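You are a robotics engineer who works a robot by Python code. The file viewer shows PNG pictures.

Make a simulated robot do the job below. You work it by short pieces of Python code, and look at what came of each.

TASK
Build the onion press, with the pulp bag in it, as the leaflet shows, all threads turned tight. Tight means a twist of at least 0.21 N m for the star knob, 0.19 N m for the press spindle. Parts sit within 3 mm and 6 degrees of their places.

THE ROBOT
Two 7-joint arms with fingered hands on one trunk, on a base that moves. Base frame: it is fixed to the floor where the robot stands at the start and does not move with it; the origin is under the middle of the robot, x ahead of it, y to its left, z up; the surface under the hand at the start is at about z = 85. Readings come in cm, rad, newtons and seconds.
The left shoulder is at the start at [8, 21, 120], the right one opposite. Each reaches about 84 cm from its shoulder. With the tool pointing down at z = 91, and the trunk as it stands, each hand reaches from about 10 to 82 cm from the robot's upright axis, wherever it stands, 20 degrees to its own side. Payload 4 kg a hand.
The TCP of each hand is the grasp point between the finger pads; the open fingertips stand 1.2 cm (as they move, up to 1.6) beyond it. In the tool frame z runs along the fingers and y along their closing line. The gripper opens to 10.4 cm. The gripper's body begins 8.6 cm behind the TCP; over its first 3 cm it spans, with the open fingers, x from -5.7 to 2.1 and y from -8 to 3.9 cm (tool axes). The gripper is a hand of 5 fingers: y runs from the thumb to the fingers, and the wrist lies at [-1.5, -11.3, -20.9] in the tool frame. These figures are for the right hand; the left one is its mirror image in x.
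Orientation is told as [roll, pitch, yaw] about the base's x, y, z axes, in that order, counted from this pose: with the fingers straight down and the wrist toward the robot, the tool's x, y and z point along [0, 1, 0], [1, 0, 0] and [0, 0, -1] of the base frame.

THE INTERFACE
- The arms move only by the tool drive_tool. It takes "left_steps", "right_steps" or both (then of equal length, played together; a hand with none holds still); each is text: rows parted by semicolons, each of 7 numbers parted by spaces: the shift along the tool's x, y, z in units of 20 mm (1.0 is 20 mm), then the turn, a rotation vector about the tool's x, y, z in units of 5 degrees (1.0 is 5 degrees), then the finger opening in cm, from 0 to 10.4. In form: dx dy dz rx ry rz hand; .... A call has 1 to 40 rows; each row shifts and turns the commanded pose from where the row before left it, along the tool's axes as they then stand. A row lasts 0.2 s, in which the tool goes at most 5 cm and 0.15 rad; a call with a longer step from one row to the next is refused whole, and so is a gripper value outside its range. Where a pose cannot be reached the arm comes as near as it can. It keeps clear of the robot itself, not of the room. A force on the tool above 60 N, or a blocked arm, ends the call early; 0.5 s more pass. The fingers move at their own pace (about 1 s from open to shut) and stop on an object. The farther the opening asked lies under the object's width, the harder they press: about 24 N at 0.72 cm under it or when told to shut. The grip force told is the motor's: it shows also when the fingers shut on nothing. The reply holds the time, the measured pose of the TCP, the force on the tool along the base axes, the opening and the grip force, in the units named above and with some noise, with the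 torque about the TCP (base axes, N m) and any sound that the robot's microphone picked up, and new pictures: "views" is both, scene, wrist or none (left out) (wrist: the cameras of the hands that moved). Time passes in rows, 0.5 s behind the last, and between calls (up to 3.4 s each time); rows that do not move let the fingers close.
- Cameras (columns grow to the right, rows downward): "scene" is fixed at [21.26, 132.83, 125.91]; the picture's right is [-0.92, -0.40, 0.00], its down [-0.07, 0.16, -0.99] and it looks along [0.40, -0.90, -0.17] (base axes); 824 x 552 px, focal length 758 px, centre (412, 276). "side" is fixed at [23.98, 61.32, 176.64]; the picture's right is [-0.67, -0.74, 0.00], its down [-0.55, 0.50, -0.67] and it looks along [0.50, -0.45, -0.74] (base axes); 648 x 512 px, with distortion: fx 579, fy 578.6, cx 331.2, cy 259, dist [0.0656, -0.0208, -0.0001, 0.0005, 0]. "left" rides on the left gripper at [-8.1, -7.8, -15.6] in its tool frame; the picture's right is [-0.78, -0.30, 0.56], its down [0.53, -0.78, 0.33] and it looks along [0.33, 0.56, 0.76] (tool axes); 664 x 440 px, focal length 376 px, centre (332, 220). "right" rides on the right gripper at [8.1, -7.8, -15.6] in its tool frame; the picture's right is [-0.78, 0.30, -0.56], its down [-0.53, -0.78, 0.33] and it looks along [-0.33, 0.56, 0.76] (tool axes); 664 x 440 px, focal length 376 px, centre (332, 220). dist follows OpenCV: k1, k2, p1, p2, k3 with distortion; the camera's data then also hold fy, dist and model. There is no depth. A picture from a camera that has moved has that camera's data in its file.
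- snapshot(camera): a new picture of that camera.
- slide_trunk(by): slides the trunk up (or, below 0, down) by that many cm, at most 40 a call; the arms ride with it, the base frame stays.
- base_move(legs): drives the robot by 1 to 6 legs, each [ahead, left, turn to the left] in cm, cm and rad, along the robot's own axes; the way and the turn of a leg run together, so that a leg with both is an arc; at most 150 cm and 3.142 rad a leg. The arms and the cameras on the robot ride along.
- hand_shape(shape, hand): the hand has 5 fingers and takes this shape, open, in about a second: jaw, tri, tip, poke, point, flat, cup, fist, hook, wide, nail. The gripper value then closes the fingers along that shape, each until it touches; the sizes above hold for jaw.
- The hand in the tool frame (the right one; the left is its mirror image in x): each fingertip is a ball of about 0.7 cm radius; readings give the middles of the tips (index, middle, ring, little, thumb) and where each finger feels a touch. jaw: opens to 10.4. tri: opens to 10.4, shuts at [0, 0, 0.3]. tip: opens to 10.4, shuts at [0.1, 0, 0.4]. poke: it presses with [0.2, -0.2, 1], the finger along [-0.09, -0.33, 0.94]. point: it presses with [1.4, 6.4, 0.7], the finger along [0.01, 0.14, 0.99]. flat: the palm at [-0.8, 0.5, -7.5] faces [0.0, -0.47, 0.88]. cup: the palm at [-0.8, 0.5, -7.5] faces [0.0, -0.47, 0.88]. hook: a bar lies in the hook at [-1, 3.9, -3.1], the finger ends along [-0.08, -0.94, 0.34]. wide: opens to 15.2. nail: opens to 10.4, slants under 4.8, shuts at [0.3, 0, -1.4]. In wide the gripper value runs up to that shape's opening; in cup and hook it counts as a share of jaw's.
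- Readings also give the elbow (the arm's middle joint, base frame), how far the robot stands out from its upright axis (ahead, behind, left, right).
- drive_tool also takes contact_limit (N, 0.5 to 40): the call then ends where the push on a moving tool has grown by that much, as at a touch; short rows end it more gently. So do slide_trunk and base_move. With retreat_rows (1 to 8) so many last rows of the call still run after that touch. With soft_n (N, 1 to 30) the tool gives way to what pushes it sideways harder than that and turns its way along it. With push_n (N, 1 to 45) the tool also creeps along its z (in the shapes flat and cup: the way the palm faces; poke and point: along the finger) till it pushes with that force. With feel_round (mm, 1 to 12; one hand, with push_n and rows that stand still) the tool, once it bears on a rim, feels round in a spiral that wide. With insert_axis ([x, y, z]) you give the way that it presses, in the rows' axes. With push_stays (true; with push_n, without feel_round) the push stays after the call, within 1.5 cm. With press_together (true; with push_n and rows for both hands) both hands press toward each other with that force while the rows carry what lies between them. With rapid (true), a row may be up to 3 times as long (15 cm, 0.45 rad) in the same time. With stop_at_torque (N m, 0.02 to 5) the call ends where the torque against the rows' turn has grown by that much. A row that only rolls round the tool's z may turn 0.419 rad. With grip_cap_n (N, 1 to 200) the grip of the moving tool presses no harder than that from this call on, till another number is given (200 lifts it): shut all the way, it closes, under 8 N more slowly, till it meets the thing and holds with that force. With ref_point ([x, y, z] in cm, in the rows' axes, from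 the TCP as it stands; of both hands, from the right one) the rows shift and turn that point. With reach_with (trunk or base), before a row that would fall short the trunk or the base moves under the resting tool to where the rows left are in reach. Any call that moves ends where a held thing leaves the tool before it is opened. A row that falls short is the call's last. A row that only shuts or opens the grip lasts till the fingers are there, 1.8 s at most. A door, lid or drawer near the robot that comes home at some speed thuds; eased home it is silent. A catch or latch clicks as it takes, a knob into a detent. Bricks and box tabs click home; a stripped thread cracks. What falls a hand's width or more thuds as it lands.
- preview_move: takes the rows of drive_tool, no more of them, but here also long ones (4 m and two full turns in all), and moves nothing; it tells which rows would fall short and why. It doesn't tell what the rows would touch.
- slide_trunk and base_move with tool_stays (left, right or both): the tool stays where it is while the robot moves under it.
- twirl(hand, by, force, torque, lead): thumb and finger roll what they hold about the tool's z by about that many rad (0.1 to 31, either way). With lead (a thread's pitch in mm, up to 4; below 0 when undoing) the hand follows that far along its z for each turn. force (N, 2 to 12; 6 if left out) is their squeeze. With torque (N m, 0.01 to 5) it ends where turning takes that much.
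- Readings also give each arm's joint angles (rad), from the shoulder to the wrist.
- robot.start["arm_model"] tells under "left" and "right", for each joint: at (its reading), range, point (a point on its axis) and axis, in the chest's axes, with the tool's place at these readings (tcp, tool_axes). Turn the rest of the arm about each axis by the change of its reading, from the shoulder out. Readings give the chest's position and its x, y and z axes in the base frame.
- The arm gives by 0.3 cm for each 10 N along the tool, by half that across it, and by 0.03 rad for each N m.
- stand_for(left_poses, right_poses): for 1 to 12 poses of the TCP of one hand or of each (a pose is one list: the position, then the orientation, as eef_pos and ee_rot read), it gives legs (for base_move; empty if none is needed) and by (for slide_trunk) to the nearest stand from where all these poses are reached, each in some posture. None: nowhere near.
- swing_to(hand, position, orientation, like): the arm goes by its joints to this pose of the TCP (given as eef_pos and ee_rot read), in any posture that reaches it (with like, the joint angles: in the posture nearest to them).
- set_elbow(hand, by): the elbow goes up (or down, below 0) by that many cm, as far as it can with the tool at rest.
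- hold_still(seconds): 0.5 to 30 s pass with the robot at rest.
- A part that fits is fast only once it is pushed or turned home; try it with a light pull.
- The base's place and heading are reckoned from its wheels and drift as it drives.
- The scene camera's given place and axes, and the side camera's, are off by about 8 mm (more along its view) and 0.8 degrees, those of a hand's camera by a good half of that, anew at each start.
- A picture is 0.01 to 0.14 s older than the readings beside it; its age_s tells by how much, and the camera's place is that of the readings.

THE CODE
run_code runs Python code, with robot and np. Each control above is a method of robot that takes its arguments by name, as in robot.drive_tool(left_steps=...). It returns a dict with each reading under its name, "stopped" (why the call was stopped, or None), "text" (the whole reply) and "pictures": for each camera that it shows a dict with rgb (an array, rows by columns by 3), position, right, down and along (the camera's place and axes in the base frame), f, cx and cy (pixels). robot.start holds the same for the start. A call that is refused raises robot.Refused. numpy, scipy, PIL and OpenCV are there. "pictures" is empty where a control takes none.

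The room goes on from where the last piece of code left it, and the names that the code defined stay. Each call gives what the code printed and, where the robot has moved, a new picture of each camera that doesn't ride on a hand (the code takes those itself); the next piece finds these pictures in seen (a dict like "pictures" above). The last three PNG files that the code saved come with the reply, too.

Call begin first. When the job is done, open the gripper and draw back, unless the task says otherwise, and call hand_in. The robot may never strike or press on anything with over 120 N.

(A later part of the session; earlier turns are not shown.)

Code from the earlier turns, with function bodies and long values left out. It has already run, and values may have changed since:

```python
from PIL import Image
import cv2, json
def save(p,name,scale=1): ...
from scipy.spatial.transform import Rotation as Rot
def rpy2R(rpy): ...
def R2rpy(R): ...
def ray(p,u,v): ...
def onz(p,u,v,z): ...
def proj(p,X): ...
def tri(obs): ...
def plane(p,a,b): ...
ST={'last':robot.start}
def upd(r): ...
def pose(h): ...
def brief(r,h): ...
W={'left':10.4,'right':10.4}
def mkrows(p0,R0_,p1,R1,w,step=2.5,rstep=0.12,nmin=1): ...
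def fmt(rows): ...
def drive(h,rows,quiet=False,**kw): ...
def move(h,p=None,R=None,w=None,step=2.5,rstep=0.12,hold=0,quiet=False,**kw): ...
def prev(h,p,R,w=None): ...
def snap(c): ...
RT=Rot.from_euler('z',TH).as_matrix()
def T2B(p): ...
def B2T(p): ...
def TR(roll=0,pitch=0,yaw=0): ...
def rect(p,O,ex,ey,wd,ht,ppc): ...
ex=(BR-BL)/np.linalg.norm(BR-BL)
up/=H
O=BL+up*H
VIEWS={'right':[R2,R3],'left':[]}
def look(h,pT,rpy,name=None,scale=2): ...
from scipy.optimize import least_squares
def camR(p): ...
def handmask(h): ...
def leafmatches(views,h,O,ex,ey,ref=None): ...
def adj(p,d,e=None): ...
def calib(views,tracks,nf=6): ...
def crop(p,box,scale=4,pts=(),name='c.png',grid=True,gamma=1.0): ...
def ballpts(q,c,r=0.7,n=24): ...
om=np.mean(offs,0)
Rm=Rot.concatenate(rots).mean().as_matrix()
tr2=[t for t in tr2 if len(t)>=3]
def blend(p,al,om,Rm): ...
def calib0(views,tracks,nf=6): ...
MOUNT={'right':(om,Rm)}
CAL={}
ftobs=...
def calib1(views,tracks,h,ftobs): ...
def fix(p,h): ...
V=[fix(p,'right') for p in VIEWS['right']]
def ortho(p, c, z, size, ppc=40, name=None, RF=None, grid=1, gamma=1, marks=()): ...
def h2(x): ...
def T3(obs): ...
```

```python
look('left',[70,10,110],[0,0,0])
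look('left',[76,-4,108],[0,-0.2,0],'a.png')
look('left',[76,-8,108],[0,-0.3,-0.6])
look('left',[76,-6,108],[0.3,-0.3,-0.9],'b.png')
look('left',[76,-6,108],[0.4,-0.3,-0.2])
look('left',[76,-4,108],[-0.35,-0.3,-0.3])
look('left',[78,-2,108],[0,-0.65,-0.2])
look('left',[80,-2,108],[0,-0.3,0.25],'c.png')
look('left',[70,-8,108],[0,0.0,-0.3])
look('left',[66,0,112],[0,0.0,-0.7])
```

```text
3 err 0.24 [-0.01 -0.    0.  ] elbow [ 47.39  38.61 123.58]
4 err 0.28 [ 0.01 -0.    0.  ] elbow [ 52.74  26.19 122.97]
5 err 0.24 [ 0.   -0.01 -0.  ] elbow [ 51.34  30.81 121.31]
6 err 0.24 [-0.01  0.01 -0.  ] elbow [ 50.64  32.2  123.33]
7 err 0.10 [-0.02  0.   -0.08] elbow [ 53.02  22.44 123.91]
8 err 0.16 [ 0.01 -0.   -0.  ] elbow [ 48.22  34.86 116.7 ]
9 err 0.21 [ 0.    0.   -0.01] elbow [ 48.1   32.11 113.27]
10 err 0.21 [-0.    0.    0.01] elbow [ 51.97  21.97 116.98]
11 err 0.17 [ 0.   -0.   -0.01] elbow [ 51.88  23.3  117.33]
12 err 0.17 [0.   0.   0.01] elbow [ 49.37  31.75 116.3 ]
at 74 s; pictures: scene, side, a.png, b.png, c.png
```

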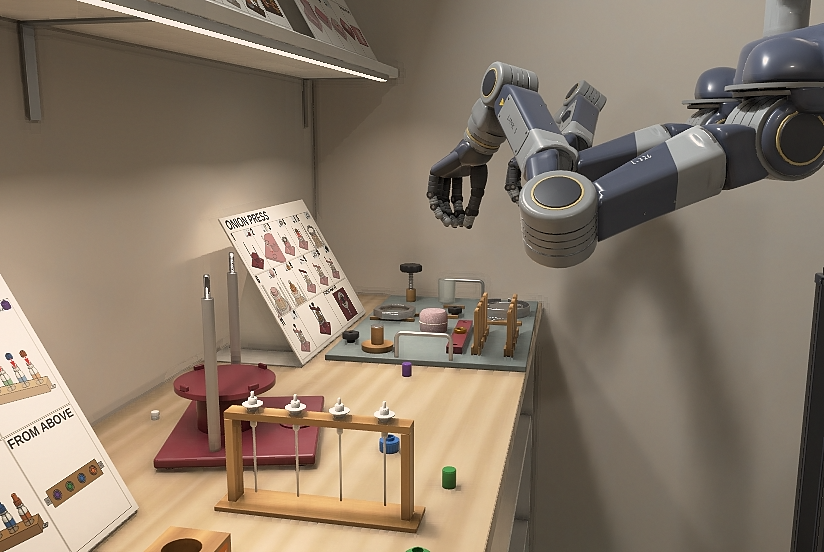

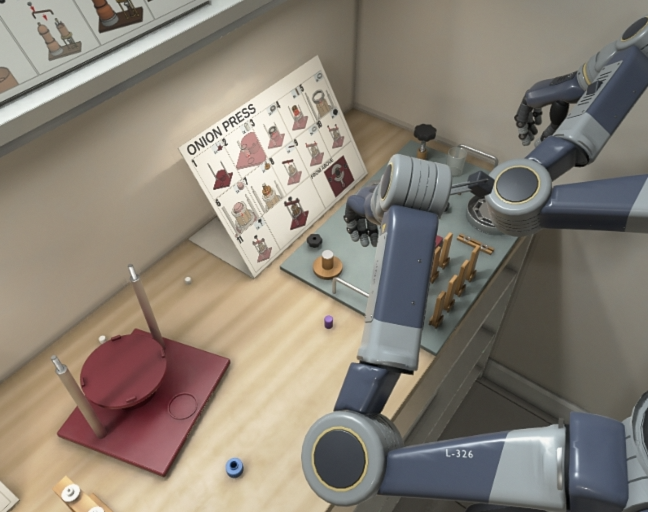

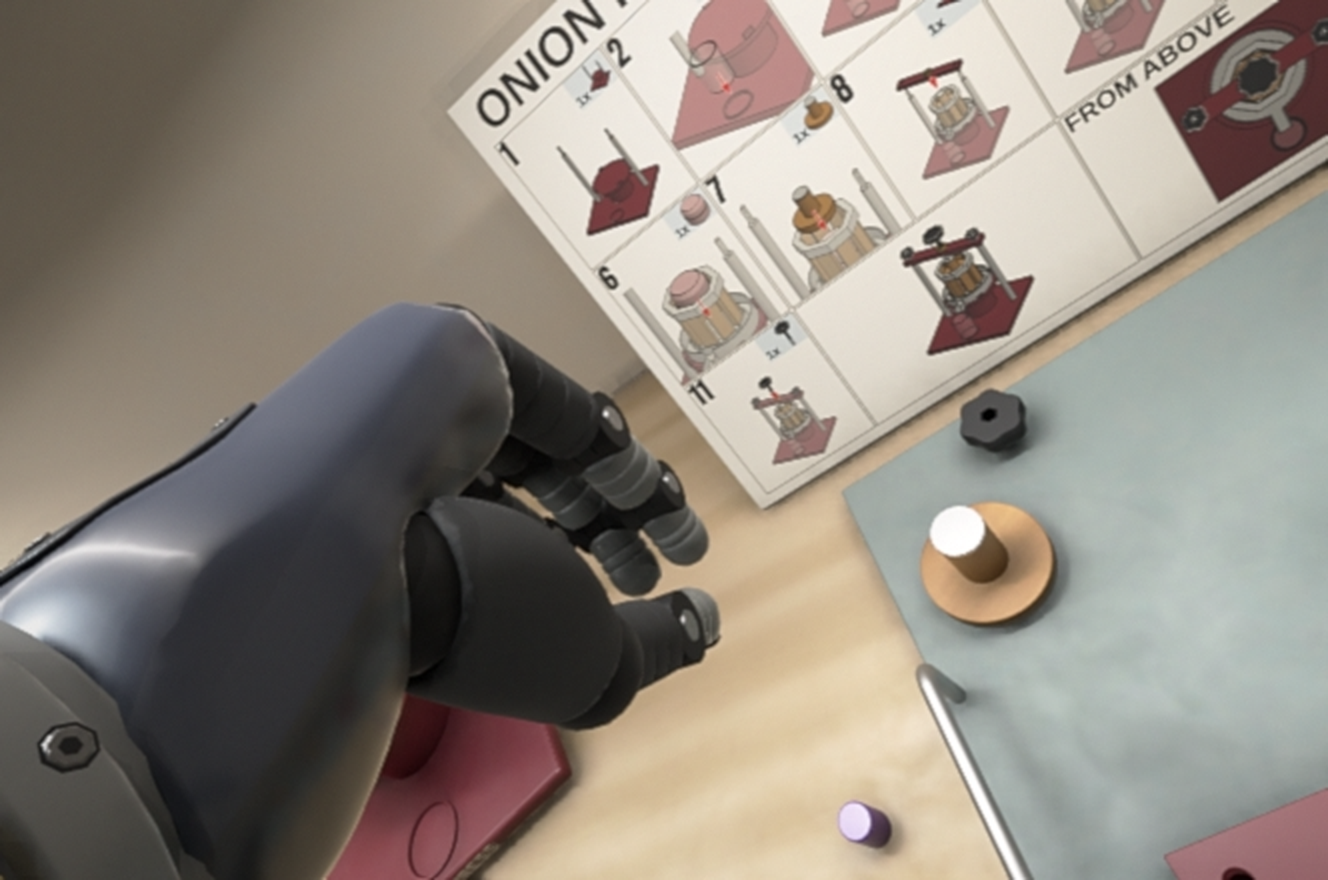

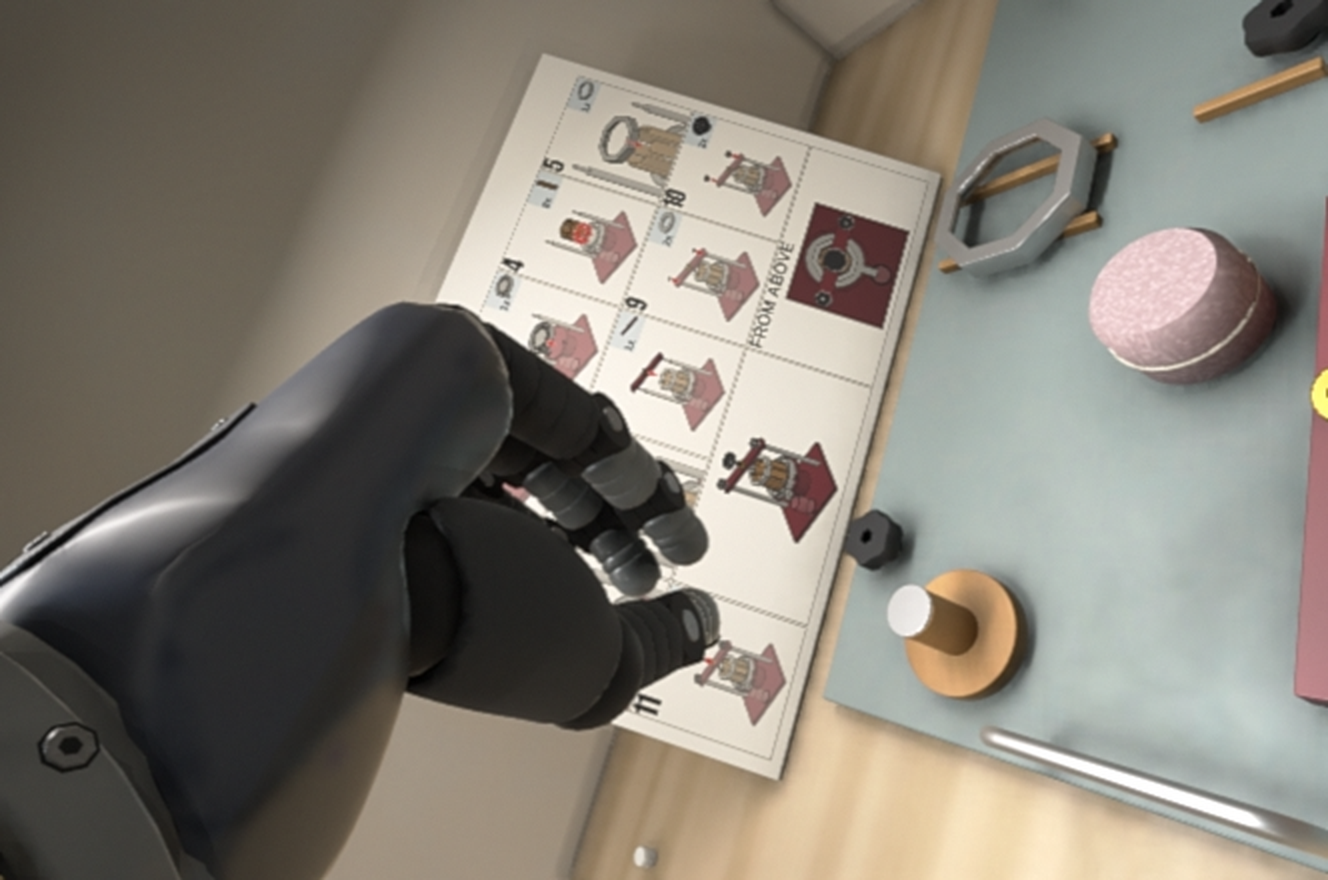

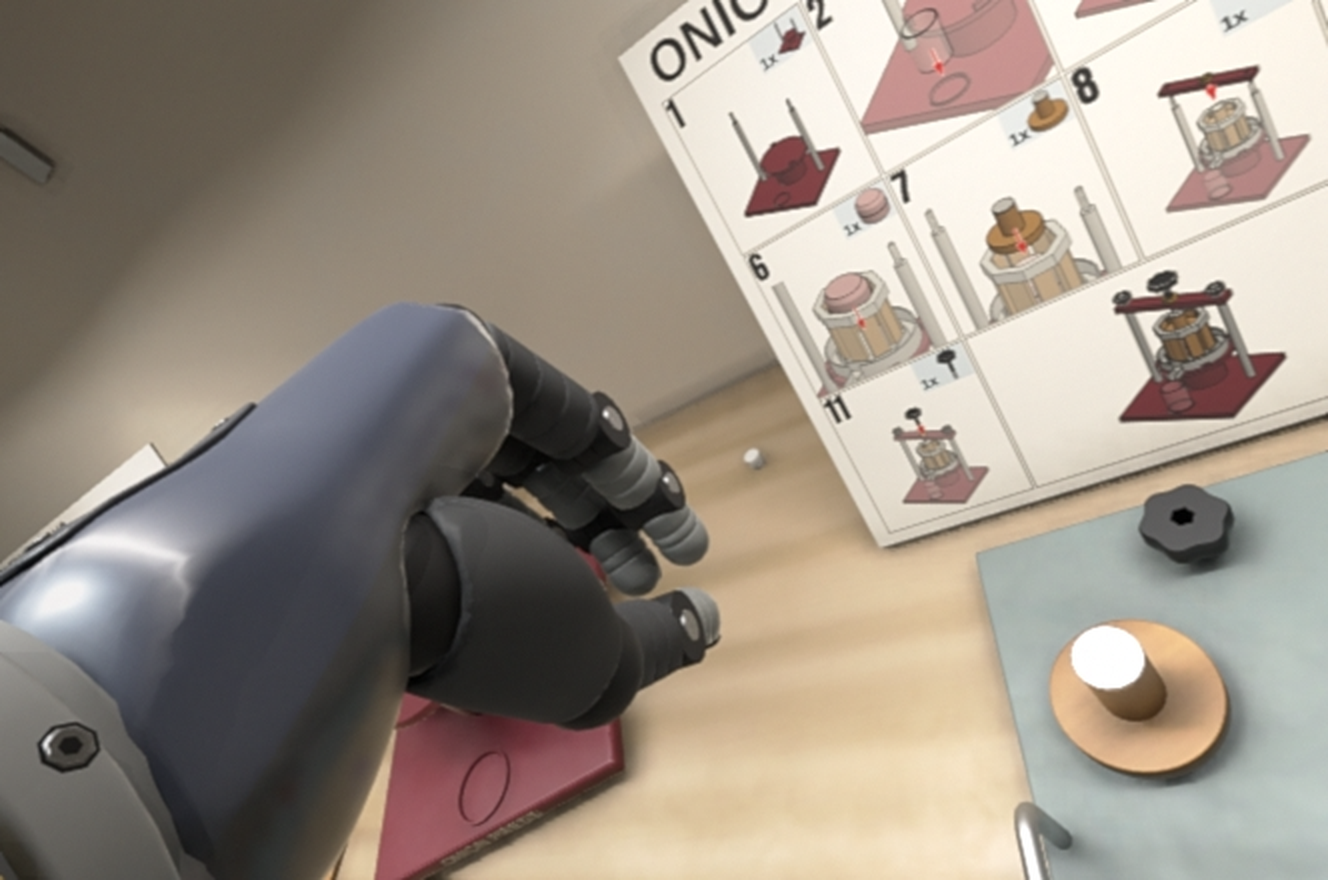

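```python
offs=[p['R'].T@(np.array(p['position'])-p['tcp']) for p in VIEWS['left']];rots=[Rot.from_matrix(p['R'].T@camR(p)) for p in VIEWS['left']]
MOUNT['left']=(np.mean(offs,0),Rot.concatenate(rots).mean().as_matrix());print(MOUNT['left'],np.std(offs,0))
# refine leaflet plane from the right camera
XL=np.array([tri([(V[j],u,v) for j,u,v in t])[0] for t in tr2]);c=XL.mean(0);n=np.linalg.svd(XL-c)[2][2]
O2=O-n*((O-c)@n);ex2=ex-n*(ex@n);ex2/=np.linalg.norm(ex2);up2=up-n*(up@n);up2/=np.linalg.norm(up2)
VL=[blend(p,0.9,*MOUNT['left']) for p in VIEWS['left']]
trL=leafmatches(VL,'left',O2,ex2,-up2);print(len(trL),sum(map(len,trL)))
for al in (0,0.5,0.8,1,1.2):
    print(al,end=' ');calib0([blend(p,al,*MOUNT['left']) for p in VIEWS['left']],trL)
CAL['left']=calib1(VL,trL,'left',[])
VL=[fix(p,'left') for p in VIEWS['left']]
def T3L(obs):
    X,e=tri([(VL[i],*h2((u,v))) for i,u,v in obs]);return B2T(X),e
print('tray corner',T3L([(4,843,492),(6,826,699),(10,976,552)]))
print('knob1',T3L([(4,989,414),(6,865,537),(10,1183,516)]))
print('plate top',T3L([(4,957,530),(6,910,611),(10,1108,658)]))
p=snap('left');p['tcp'],p['R']=pose('left');q=fix(p,'left');ft=np.array(ST['last']['left_fingertips']);print(ft)
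crop(p,(274,230,384,340),6,np.vstack([ballpts(q,p['tcp']+p['R']@f) for f in ft[[0,1,4]]]));
```

```text
(array([ -8.13,  -7.8 , -15.53]), array([[-0.78,  0.53,  0.33],
       [-0.3 , -0.78,  0.56],
       [ 0.56,  0.33,  0.76]])) [0.09 0.06 0.09]
156 897
0 0.797 [0.1566, -0.1412, -1.0448, 0.0076, 0.0043, 0.0031]
0.5 0.659 [-0.0145, 0.0976, -0.8844, 0.0111, 0.0074, 0.0024]
0.8 0.661 [-0.1353, 0.2503, -0.7748, 0.0134, 0.0096, 0.0018]
1 0.701 [-0.2255, 0.3496, -0.7074, 0.0149, 0.0111, 0.0014]
1.2 0.766 [-0.3196, 0.4435, -0.6465, 0.0162, 0.0127, 0.0012]
[-0.0985, 0.0332, -0.6089, 0.0079, 0.0063, 0.0006] [0.0384, 0.0406, 0.0436, 0.0009, 0.0008, 0.001] [ 0.55 -0.04 -0.67 -0.32  0.19 -0.41 -0.9  -0.11  0.93  0.33] [0.0221, 0.0165, 0.0158, 0.0007, 0.0008, 0.0008]
tray corner (array([92.33, -4.  , 85.39]), [0.1, 0.1, 0.1])
knob1 (array([ 89.71, -13.11,  88.04]), [0.06, 0.02, 0.06])
plate top (array([83.3 , -9.08, 90.51]), [0.07, 0.04, 0.04])
[[-0.56  1.01  0.4 ]
 [ 1.13  0.99  0.33]
 [ 2.84  0.94  0.09]
 [ 4.3   1.18 -1.19]
 [ 0.02 -0.96  0.31]]
at 74 s; pictures: c.png
```

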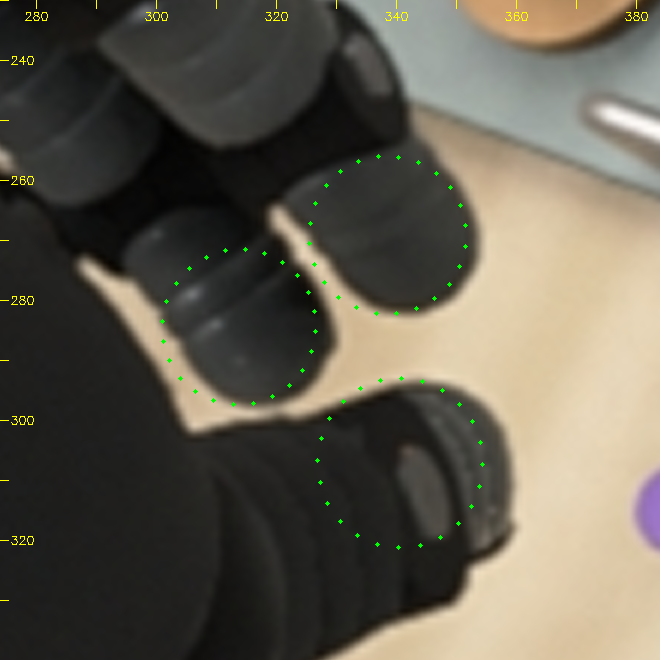

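```python
print([round(float(np.median([np.linalg.norm(proj(VL[j],tri([(VL[j],u,v) for j,u,v in t])[0])[0]-[u,v]) for t in trL for j,u,v in t if j==k]+[0])),2) for k in range(13)])
ftL=[([-0.6,0.98,0.38],(341,270.5)),([1.13,0.99,0.33],(317.5,285.5)),([0.02,-0.96,0.31],(345.5,306))]
trL2=[[o for o in t if o[0]!=7] for t in trL];trL2=[t for t in trL2 if len(t)>=4]
for al in (0,0.5,0.8,1):
    print(al,end=' ');calib0([blend(p,al,*MOUNT['left']) for p in VIEWS['left']],trL2)
CAL['left']=calib1([blend(p,0.9,*MOUNT['left']) for p in VIEWS['left']],trL2,'left',ftL)
VL=[fix(p,'left') for p in VIEWS['left']]
print('knob1',T3L([(4,989,414),(6,865,537),(10,1183,516)]))
print('plate top',T3L([(4,957,530),(6,910,611),(10,1108,658)]))
print('rodL shoulder',T3L([(0,686,329),(1,639,367),(2,27,89)]))
print('rodL top',T3L([(0,649,297),(1,594,330)]))
print('rodR shoulder',T3L([(0,961,25),(1,847,35)]))
print('ring',T3L([(0,1060,451),(1,1059,451),(2,515,173),(10,484,787)]))
print('lugFL',T3L([(0,902,414),(1,887,437),(2,347,152)]))
print('lugBL',T3L([(0,802,332),(1,761,389),(2,258,67)]))
print('lugFR',T3L([(0,1023,291),(1,976,291),(2,429,14)]))
print('corner FR',T3L([(0,1264,338),(1,1223,291),(2,659,50),(10,621,763)]))
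print('corner FL',T3L([(0,959,622),(1,1014,661)]))
print('blue',T3L([(0,1183,705),(1,1297,684),(2,594,378)]))
print('spray',T3L([(0,730,722),(1,718,719),(2,178,385)]))
print('base',[B2T(onz(VL[2],*h2(uv),25)) for uv in [(1080,493),(1240,412),(1045,640),(1150,806)]])
print('edge',[B2T(onz(VL[2],*h2(uv),85.2)) for uv in [(760,583),(1300,273)]])
```

```text
[0.0, 0.0, 0.0, 0.66, 1.0, 1.21, 0.83, 0.65, 0.69, 0.55, 0.42, 0.58, 0.74]
0 0.655 [-0.0947, 0.0117, -0.9135, 0.0107, 0.0068, 0.001]
0.5 0.576 [-0.1841, 0.2112, -0.7873, 0.0133, 0.0093, 0.0008]
0.8 0.611 [-0.2345, 0.3358, -0.71, 0.015, 0.0108, 0.0008]
1 0.666 [-0.2734, 0.4146, -0.6663, 0.016, 0.0119, 0.0008]
[-0.1737, 0.0269, -0.6179, 0.0079, 0.0058, 0.0001] [0.0363, 0.0383, 0.045, 0.0009, 0.0009, 0.001] [-0.31 -1.41 -2.12 -1.17 -3.2   0.96 -0.81 -0.38  0.69 -0.24] [0.02, 0.0145, 0.016, 0.0007, 0.0008, 0.0008]
knob1 (array([ 89.61, -13.05,  88.26]), [0.07, 0.01, 0.06])
plate top (array([83.24, -9.04, 90.71]), [0.08, 0.05, 0.04])
rodL shoulder (array([ 91.35,  41.64, 106.45]), [0.02, 0.0, 0.02])
rodL top (array([ 91.49,  41.64, 109.41]), [0.03, 0.03])
rodR shoulder (array([ 96.12,  24.62, 106.36]), [0.03, 0.03])
ring (array([84.48, 30.49, 86.9 ]), [0.07, 0.05, 0.07, 0.12])
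lugFL (array([88.21, 36.22, 93.86]), [0.0, 0.02, 0.02])
lugBL (array([96.81, 38.66, 93.88]), [0.02, 0.04, 0.03])
lugFR (array([90.48, 27.62, 93.94]), [0.06, 0.06, 0.01])
corner FR (array([84.68, 19.03, 86.12]), [0.02, 0.13, 0.17, 0.1])
corner FL (array([78.82, 40.22, 86.26]), [0.07, 0.07])
blue (array([70.68, 32.98, 87.  ]), [0.02, 0.03, 0.04])
spray (array([ 77.91,  47.98, 102.16]), [2.28, 1.51, 1.7])
base [array([41.84, 10.87, 25.  ]), array([41.46, -7.7 , 25.  ]), array([28.29, 23.84, 25.  ]), array([ 6.27, 24.39, 25.  ])]
edge [array([55.18, 31.28, 85.2 ]), array([55.18,  1.29, 85.2 ])]
at 74 s; pictures: none, as the robot has not moved
```

```python
look('left',[66,26,114],[0,-0.3,-0.2])
look('left',[70,32,120],[0,-1.0,-0.3],'a.png',1.5)
look('left',[68,32,140],[0,-0.9,-0.3],'b.png',1.5)
look('left',[66,32,118],[0,-0.2,0])
```

```text
13 err 0.20 [-0.    0.   -0.01] elbow [ 33.71  43.69 108.7 ]
14 err 0.15 [-0.01 -0.    0.01] elbow [ 26.75  36.38 100.15]
15 err 0.23 [-0.   -0.    0.01] elbow [ 34.32  47.78 117.8 ]
16 err 0.21 [ 0. -0. -0.] elbow [ 32.3   48.52 117.3 ]
at 83 s; pictures: scene, side, a.png, b.png
```

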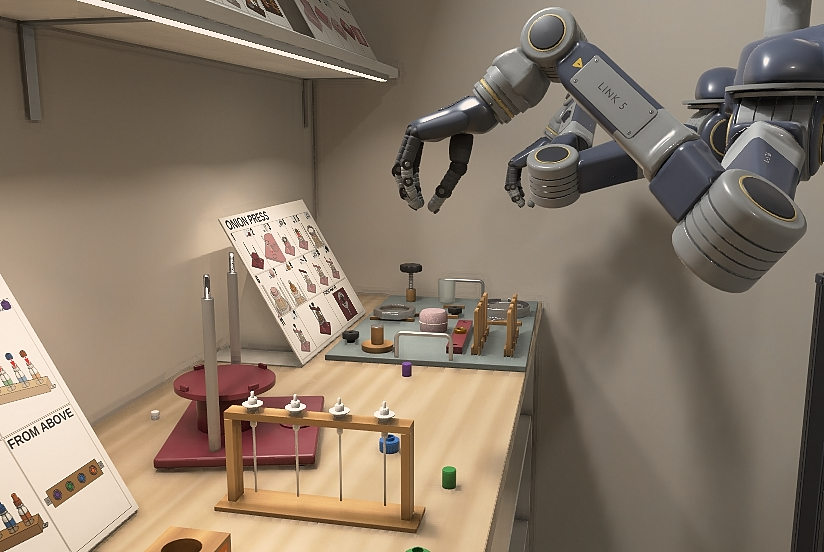

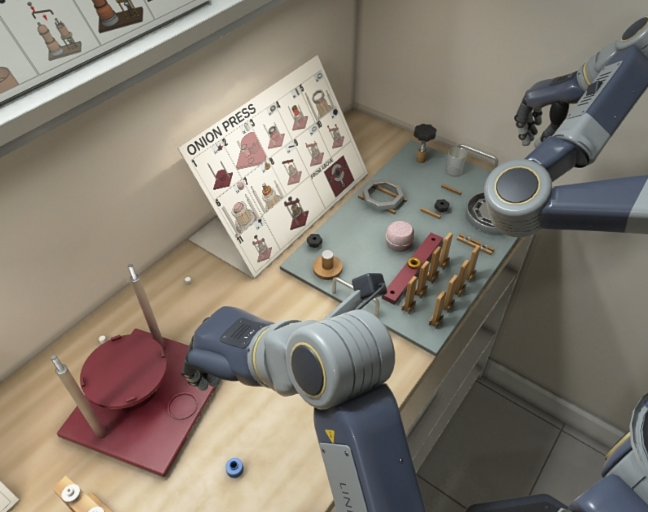

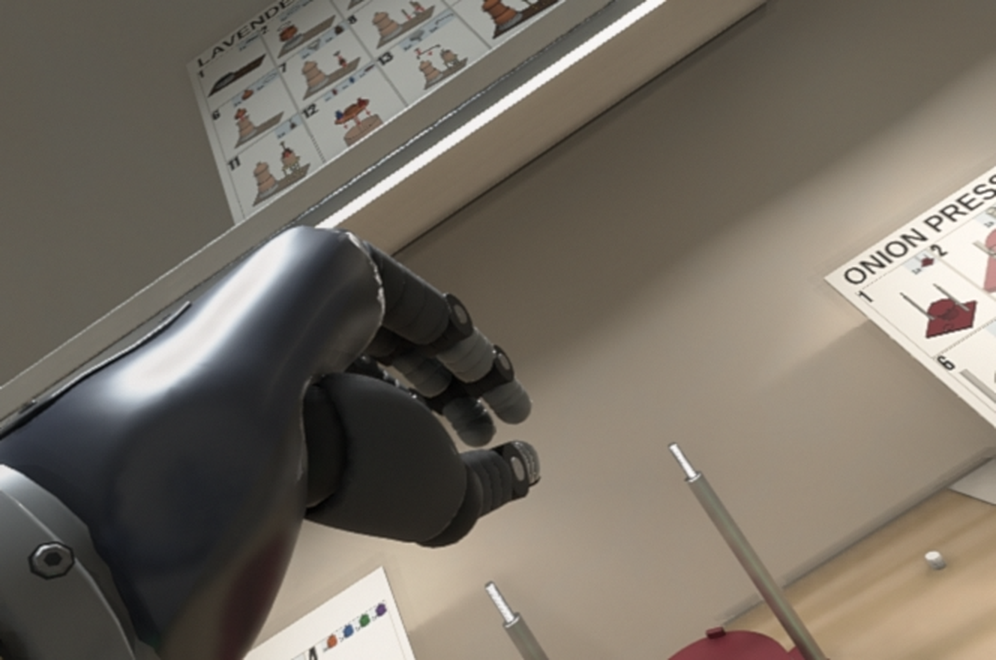

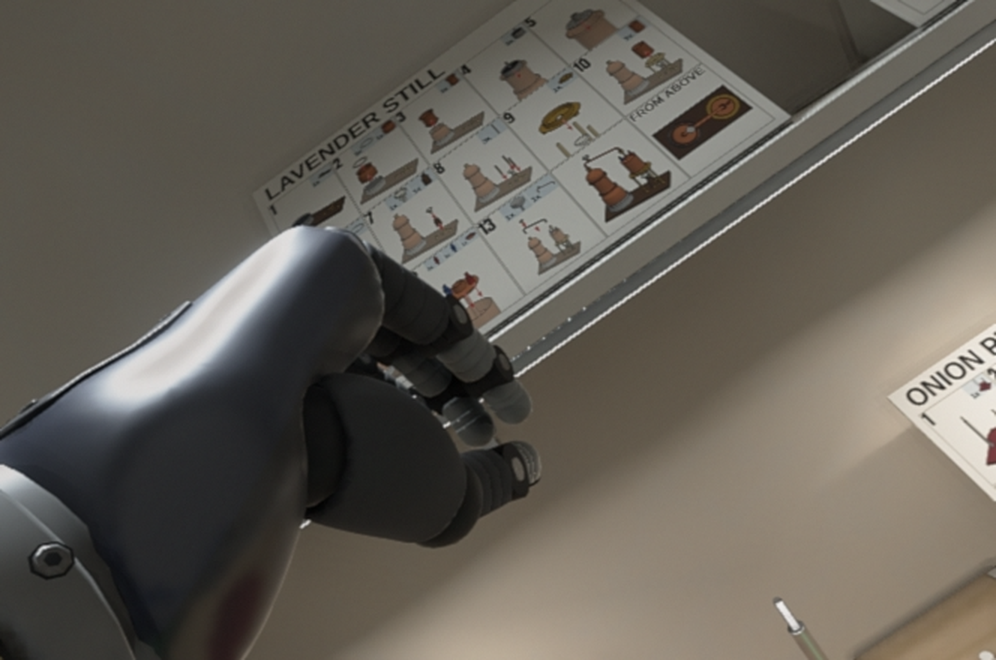

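```python
VL=[fix(p,'left') for p in VIEWS['left']]
def line2(A,a1,a2,B,pts):
    o1,n1=plane(A,np.array(a1)/1.5,np.array(a2)/1.5)
    for uv in pts:
        o,d=ray(B,*(np.array(uv)/1.5));t=(o1-o)@n1/(d@n1);print(B2T(o+t*d))
print('bottom front');line2(VL[14],(300,215),(610,0),VL[15],[(530,345),(960,40)])
print('top front');line2(VL[14],(236,225),(562,0),VL[15],[(500,335),(940,22)])
print('lamp');line2(VL[14],(325,222),(650,0),VL[15],[(520,375),(985,47)])
print('wall',B2T(onz(VL[14],900/1.5,515/1.5,85.2)))
ims=[]
move('left',T2B([66,40,116]),TR(0,0,0),quiet=True)
for sh in ['tri','tip','nail']:
    r=upd(robot.hand_shape(shape=sh,hand='left'));W['left']=10.4
    row=[]
    for w in (3,0.8):
        r=move('left',w=w,hold=6,quiet=True);print(sh,w,r['left_width'],r['left_fingertips'])
        p=snap('scene');c=proj(p,pose('left')[0])[0]
        a=crop(p,(c[0]-70,c[1]-130,c[0]+110,c[1]+30),2,[c],None,False)
        b=crop(snap('left'),(200,160,470,400),4/3,[],None,False)
        row+=[a,b]
    ims.append(np.hstack(row))
Image.fromarray(np.vstack(ims)).save('a.png')
```

```text
bottom front
[ 91.59  29.28 139.83]
[ 91.26  -9.34 140.05]
top front
[ 91.24  30.69 141.79]
[ 91.21  -8.8  141.98]
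lamp
[ 91.88  31.24 138.35]
[ 91.88 -11.12 138.5 ]
wall [114.2    6.69  85.2 ]
tri 3 2.82 [[-0.79, 2.08, 0.44], [0.91, 2.06, 0.41], [2.51, -0.66, -5.55], [3.64, -0.8, -6.24], [0.09, -2.27, 0.31]]
tri 0.8 0.62 [[-0.84, 1.03, 0.42], [0.95, 1.12, 0.42], [2.47, -0.75, -5.5], [3.73, -0.84, -6.02], [0.05, -1.22, 0.29]]
tip 3 2.74 [[-0.04, 2.22, 0.37], [0.84, -0.39, -4.74], [2.45, -0.66, -5.58], [3.67, -0.72, -6.14], [0.03, -2.32, 0.32]]
tip 0.8 0.65 [[-0.06, 1.05, 0.58], [0.84, -0.39, -4.74], [2.5, -0.74, -5.56], [3.74, -0.85, -6.16], [0.0, -1.23, 0.26]]
nail 3 3.03 [[-0.2, 2.24, -1.38], [0.84, -0.39, -4.74], [2.5, -0.74, -5.56], [3.57, -0.79, -6.26], [-0.23, -2.32, -1.56]]
nail 0.8 0.85 [[-0.27, 1.05, -1.4], [0.84, -0.39, -4.74], [2.5, -0.74, -5.56], [3.6, -0.75, -6.21], [-0.28, -1.18, -1.52]]
at 103 s; pictures: scene, side, a.png
```

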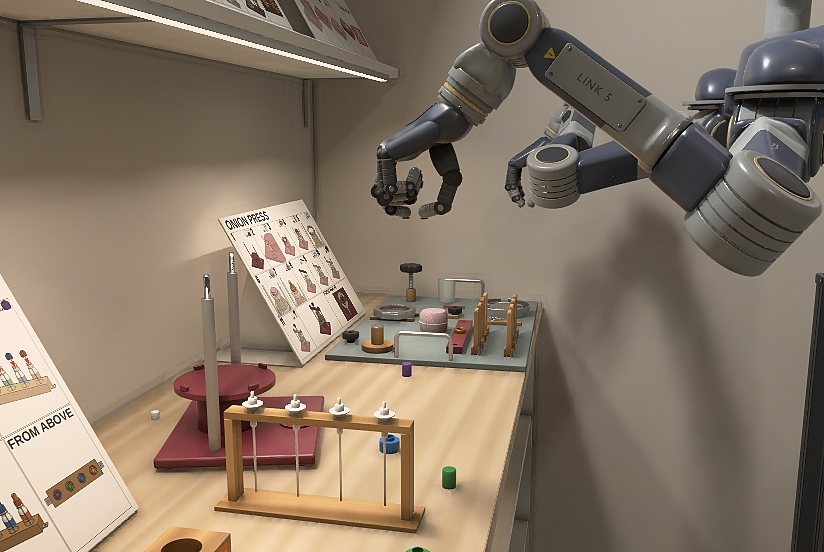

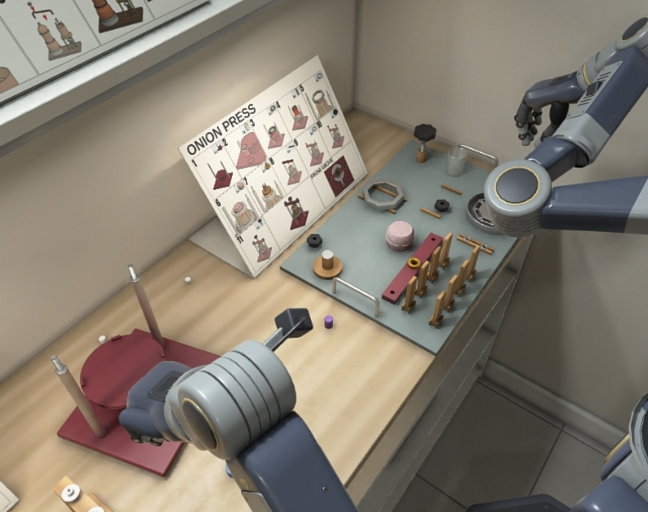

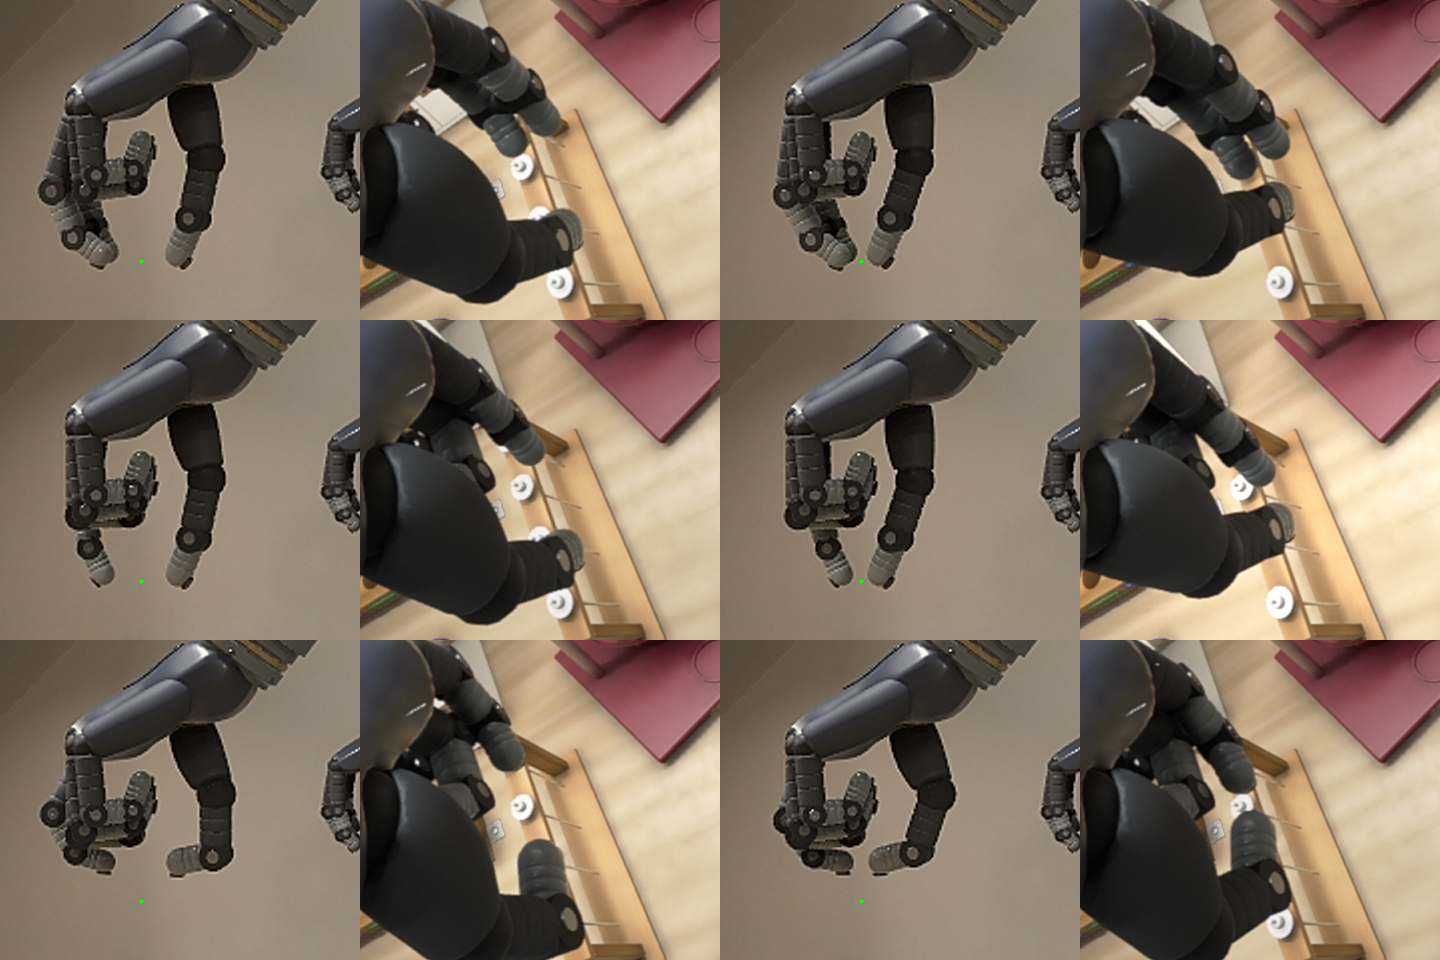

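```python
def look(h,pT,rpy,name=None,scale=2):
    r=move(h,T2B(pT),TR(*rpy),hold=1,quiet=True)
    p=shot(h)
    e=np.linalg.norm(p['tcp']-T2B(pT))
    print(len(VIEWS[h])-1,'err %.2f'%e,np.round(np.array(R2rpy(RT.T@p['R']))-rpy,3),'elbow',B2T(r[h+'_elbow']))
    if name: save(p,name,scale)
    return p
VV={'right':V,'left':VL}
def shot(h,name=None,scale=2):
    upd(robot.hold_still(seconds=0.5))
    p=snap(h);p['tcp'],p['R']=pose(h);p['ft']=np.array(ST['last'][h+'_fingertips']);VIEWS[h].append(p);q=fix(p,h);q['i']=len(VV[h]);VV[h].append(q)
    if name: save(q,name,scale)
    return q
print(len(V),len(VIEWS['right']),len(VL),len(VIEWS['left']))
r=upd(robot.hand_shape(shape='tip',hand='left'));move('left',T2B([55,32,116]),TR(0,0,0),w=1,quiet=True)
r=upd(robot.hand_shape(shape='tip',hand='right'));W['right']=10.4
move('right',w=1,hold=5,quiet=True)
look('right',[68,-51,101],[0,0.0,0.25],'a.png')
look('right',[62,-48,97],[0,-0.45,0.5],'b.png')
look('right',[58,-26,100],[0,-0.3,0.3],'c.png')
```

```text
13 13 17 17
13 err 0.12 [ 0. -0. -0.] elbow [ 52.19 -25.66 120.44]
14 err 0.30 [-0.  0.  0.] elbow [ 50.33 -29.78 117.  ]
15 err 0.18 [ 0.01 -0.   -0.01] elbow [ 47.02  -3.14 121.97]
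at 117 s; pictures: scene, side, a.png, b.png, c.png
```

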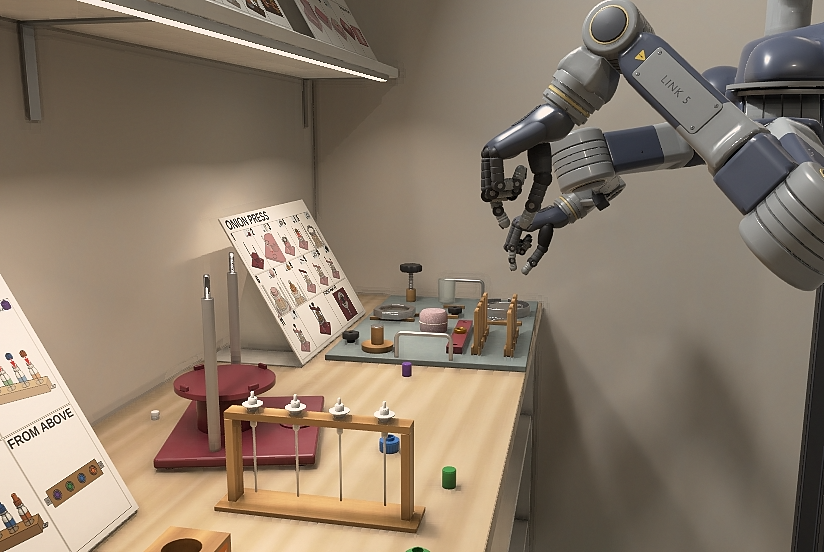

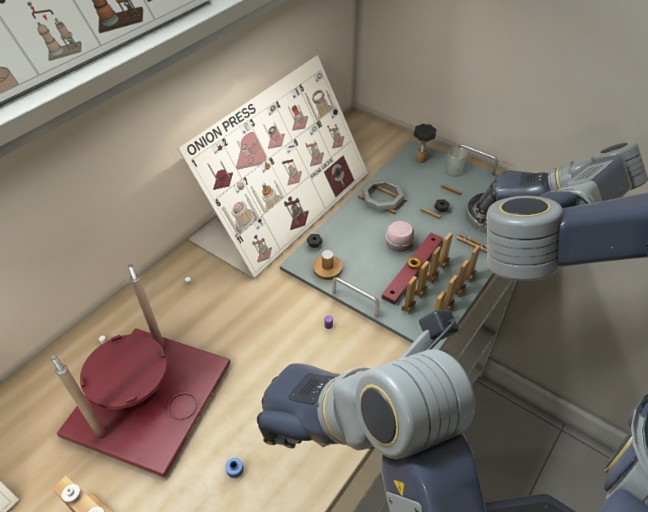

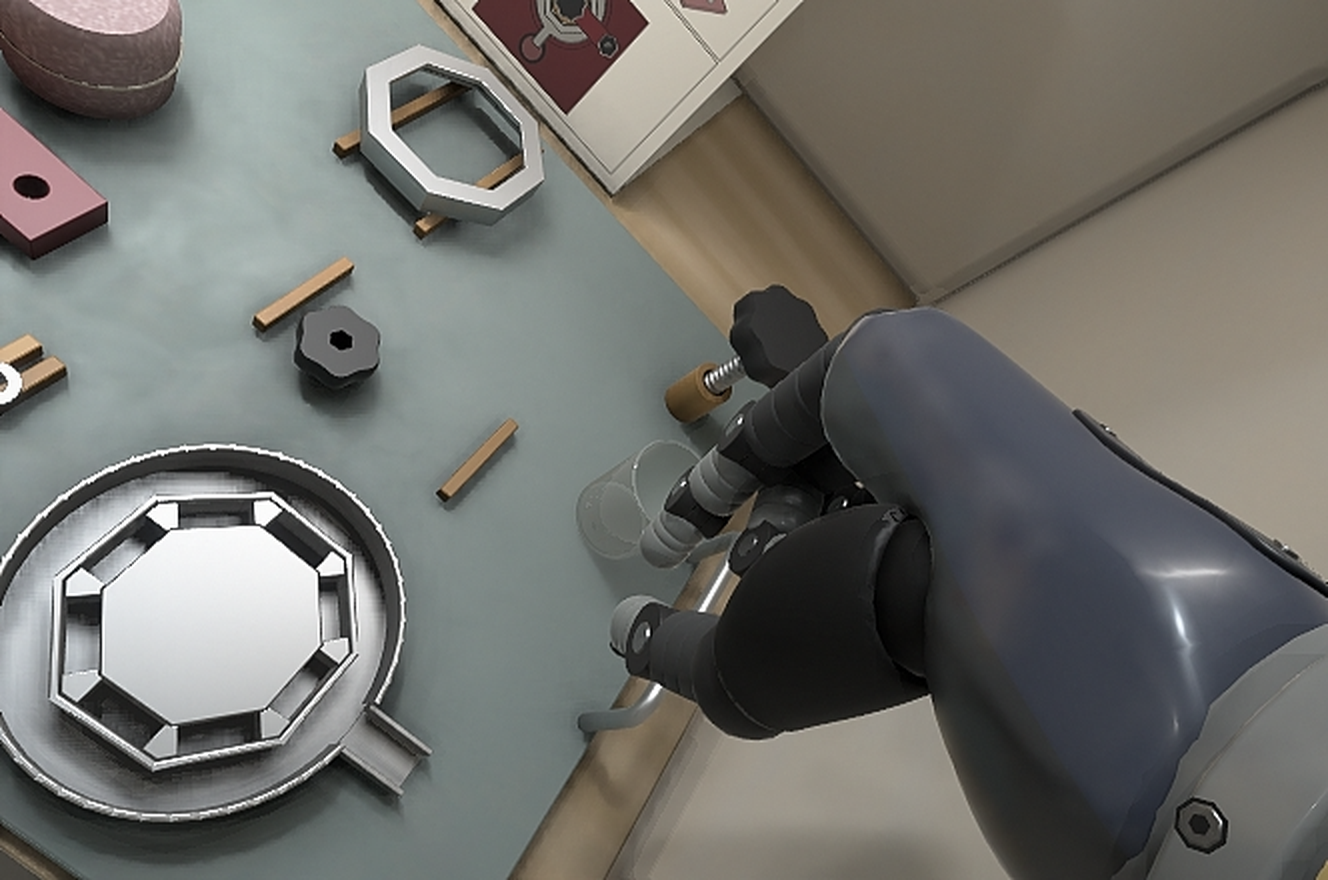

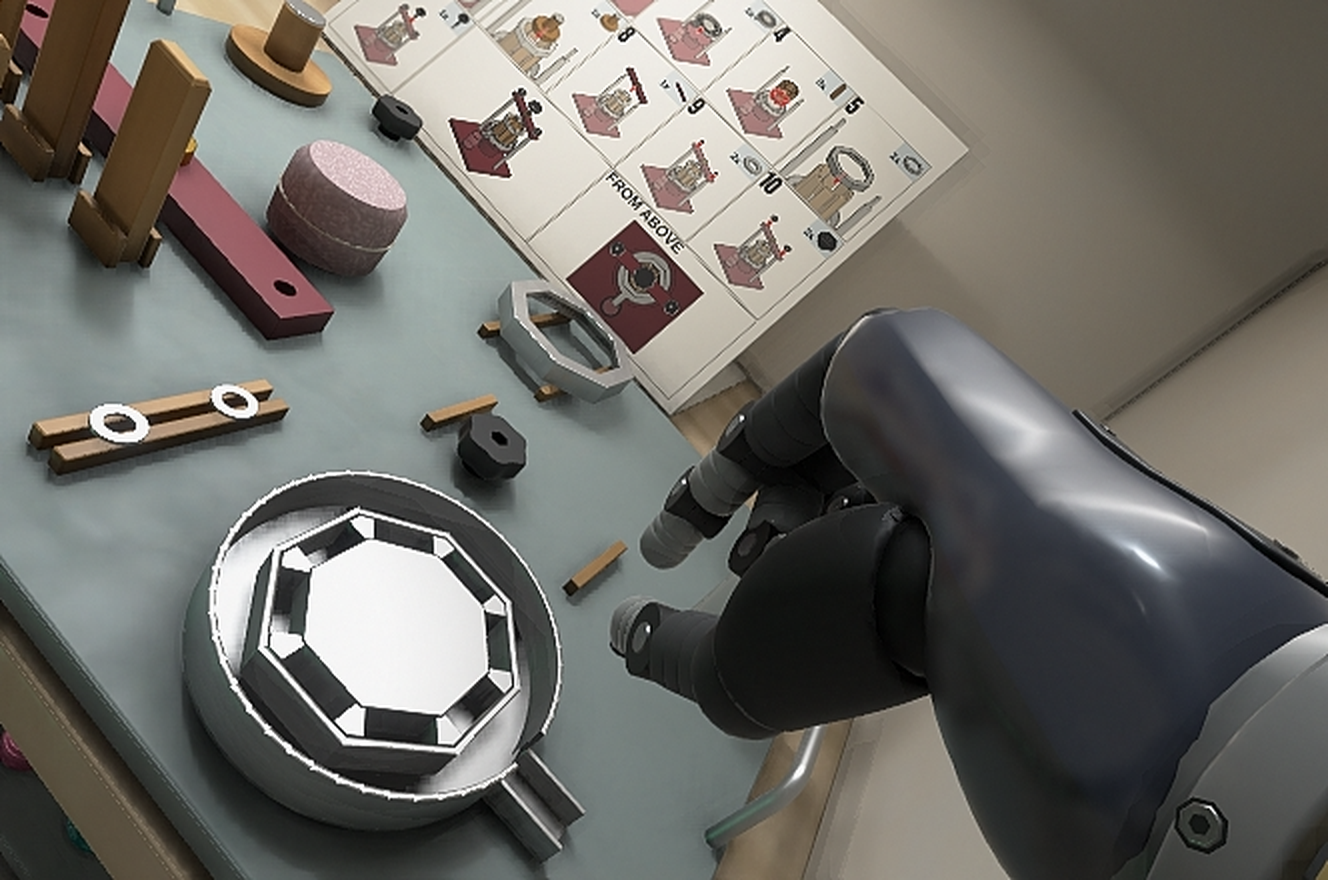

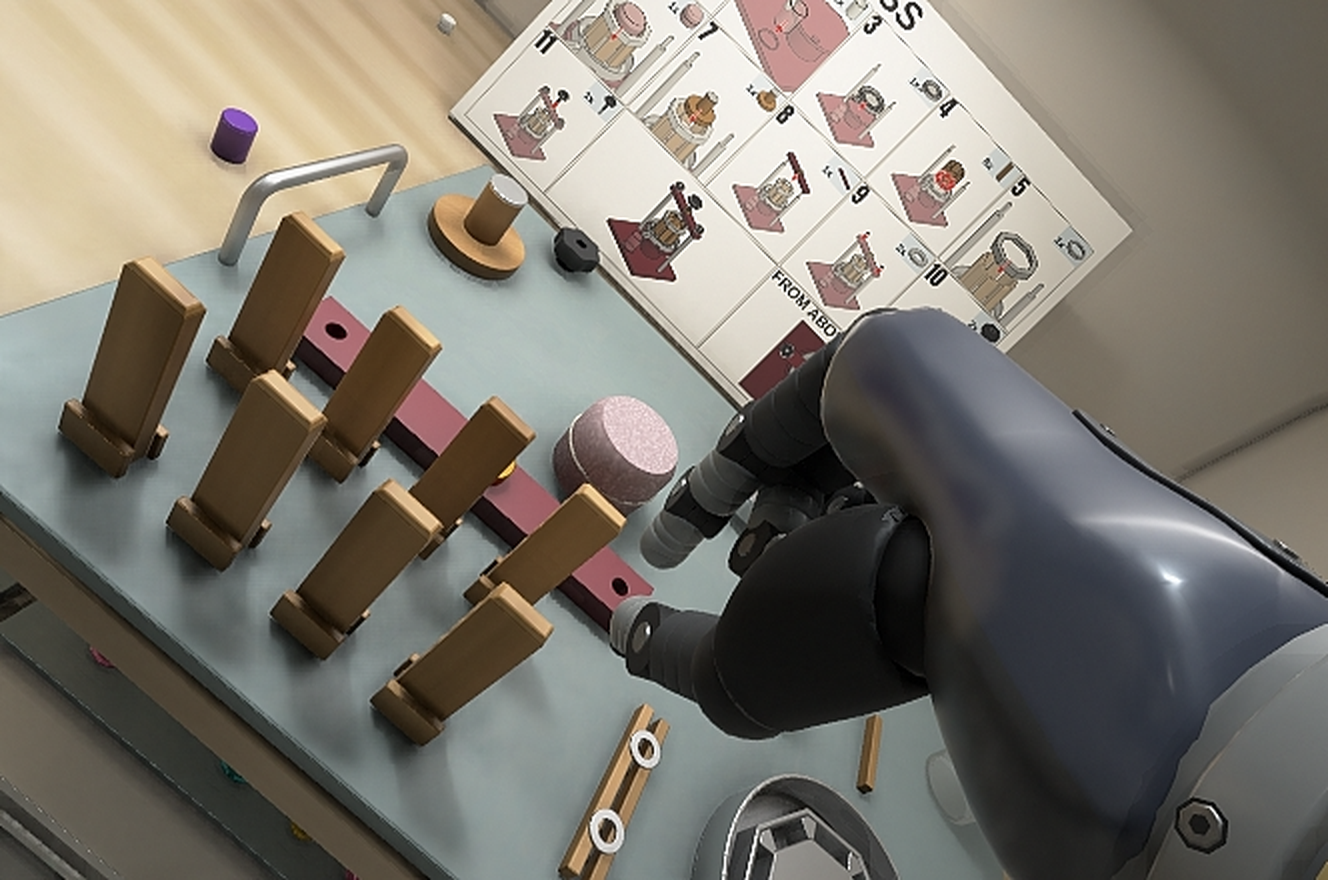

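```python
c13=[(157,493),(272,491),(354,564),(357,654),(280,743),(153,769),(51,695),(53,575)]
c14=[(358,507),(445,532),(511,601),(519,690),(453,752),(342,743),(258,648),(274,546)]
c3=[(274,607),(370,575),(438,612),(463,689),(424,770),(342,810),(258,778),(230,691)]
P=[]
for a,b,c in zip(c13,c14,c3):
    X,e=T3([(13,*a),(14,*b),(3,*c)]);P.append(X);print(X,e)
P=np.array(P);pc=P.mean(0);print(pc,np.linalg.norm(P-pc,axis=1),np.degrees(np.arctan2(*(P-pc)[:,[1,0]].T)))
print('spout',T3([(13,431,751),(14,583,814),(3,536,738)]),T3([(13,401,793),(14,558,851),(3,521,784)]))
def fitcirc(obs,x0,fixz=None,fixr=None):
    def f(x):
        z=x[2] if fixz is None else fixz;r=x[3] if fixr is None else fixr
        return [np.linalg.norm(B2T(onz(p,u,v,z))[:2]-x[:2])-r for p,u,v in obs]
    s=least_squares(f,x0);return s.x,np.abs(s.fun).max().round(3)
def ob(i,pts,h='right'): return [(VV[h][i],*h2(p)) for p in pts]
print('rim',fitcirc(ob(13,[(210,445),(403,600),(170,819),(50,505),(340,490),(300,778)])+ob(14,[(350,473),(560,660),(420,798),(212,590),(260,500),(300,756),(490,530)])+ob(3,[(360,546),(494,660),(330,845),(194,720),(260,590)]),[62.5,-43.5,88,6]))
print('bottom',fitcirc(ob(14,[(184,650),(200,720),(260,790),(370,829),(450,815)]),[62.5,-43.5,86.1,6],86.1))
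print('glass top',fitcirc(ob(2,[(523,710),(567,755),(520,817),(473,770)])+ob(13,[(665,441),(634,480),(695,450)]),[75,-53,91,2]))
print('glass bot',fitcirc(ob(2,[(435,770),(450,732),(460,808)])+ob(13,[(576,515),(590,485),(610,557)]),[75,-53,86.1,2],86.1))
a=ortho(V[13],pc[:2],pc[2],14,70,None);b=ortho(V[14],pc[:2],pc[2],14,70,None);Image.fromarray(np.hstack([a,b])).save('a.png')
crop(V[15],(20,90,340,390),4,name='b.png');
```

```text
[ 64.26 -39.23  87.95] [0.14, 0.11, 0.18]
[ 66.95 -41.64  87.84] [0.12, 0.07, 0.14]
[ 66.93 -45.32  88.01] [0.14, 0.04, 0.13]
[ 64.56 -47.9   87.95] [0.15, 0.09, 0.1]
[ 60.97 -47.97  87.98] [0.13, 0.05, 0.09]
[ 58.43 -45.67  87.94] [0.11, 0.06, 0.07]
[ 58.34 -42.09  87.84] [0.13, 0.05, 0.09]
[ 60.7  -39.43  87.94] [0.13, 0.06, 0.08]
[ 62.64 -43.66  87.93] [4.71 4.76 4.6  4.66 4.63 4.67 4.58 4.65] [  69.93   25.06  -21.24  -65.66 -111.27 -154.44  160.01  114.67]
spout (array([ 64.  , -52.47,  87.09]), [0.1, 0.06, 0.04]) (array([ 62.07, -52.48,  87.5 ]), [0.25, 0.08, 0.19])
rim (array([ 62.68, -43.7 ,  88.32,   5.89]), np.float64(0.232))
bottom (array([ 62.76, -43.73,  86.1 ,   5.96]), np.float64(0.024))
glass top (array([ 77.25, -52.79,  92.  ,   2.14]), np.float64(0.086))
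glass bot (array([ 77.32, -52.8 ,  85.19,   1.92]), np.float64(0.115))
at 117 s; pictures: a.png, b.png
```

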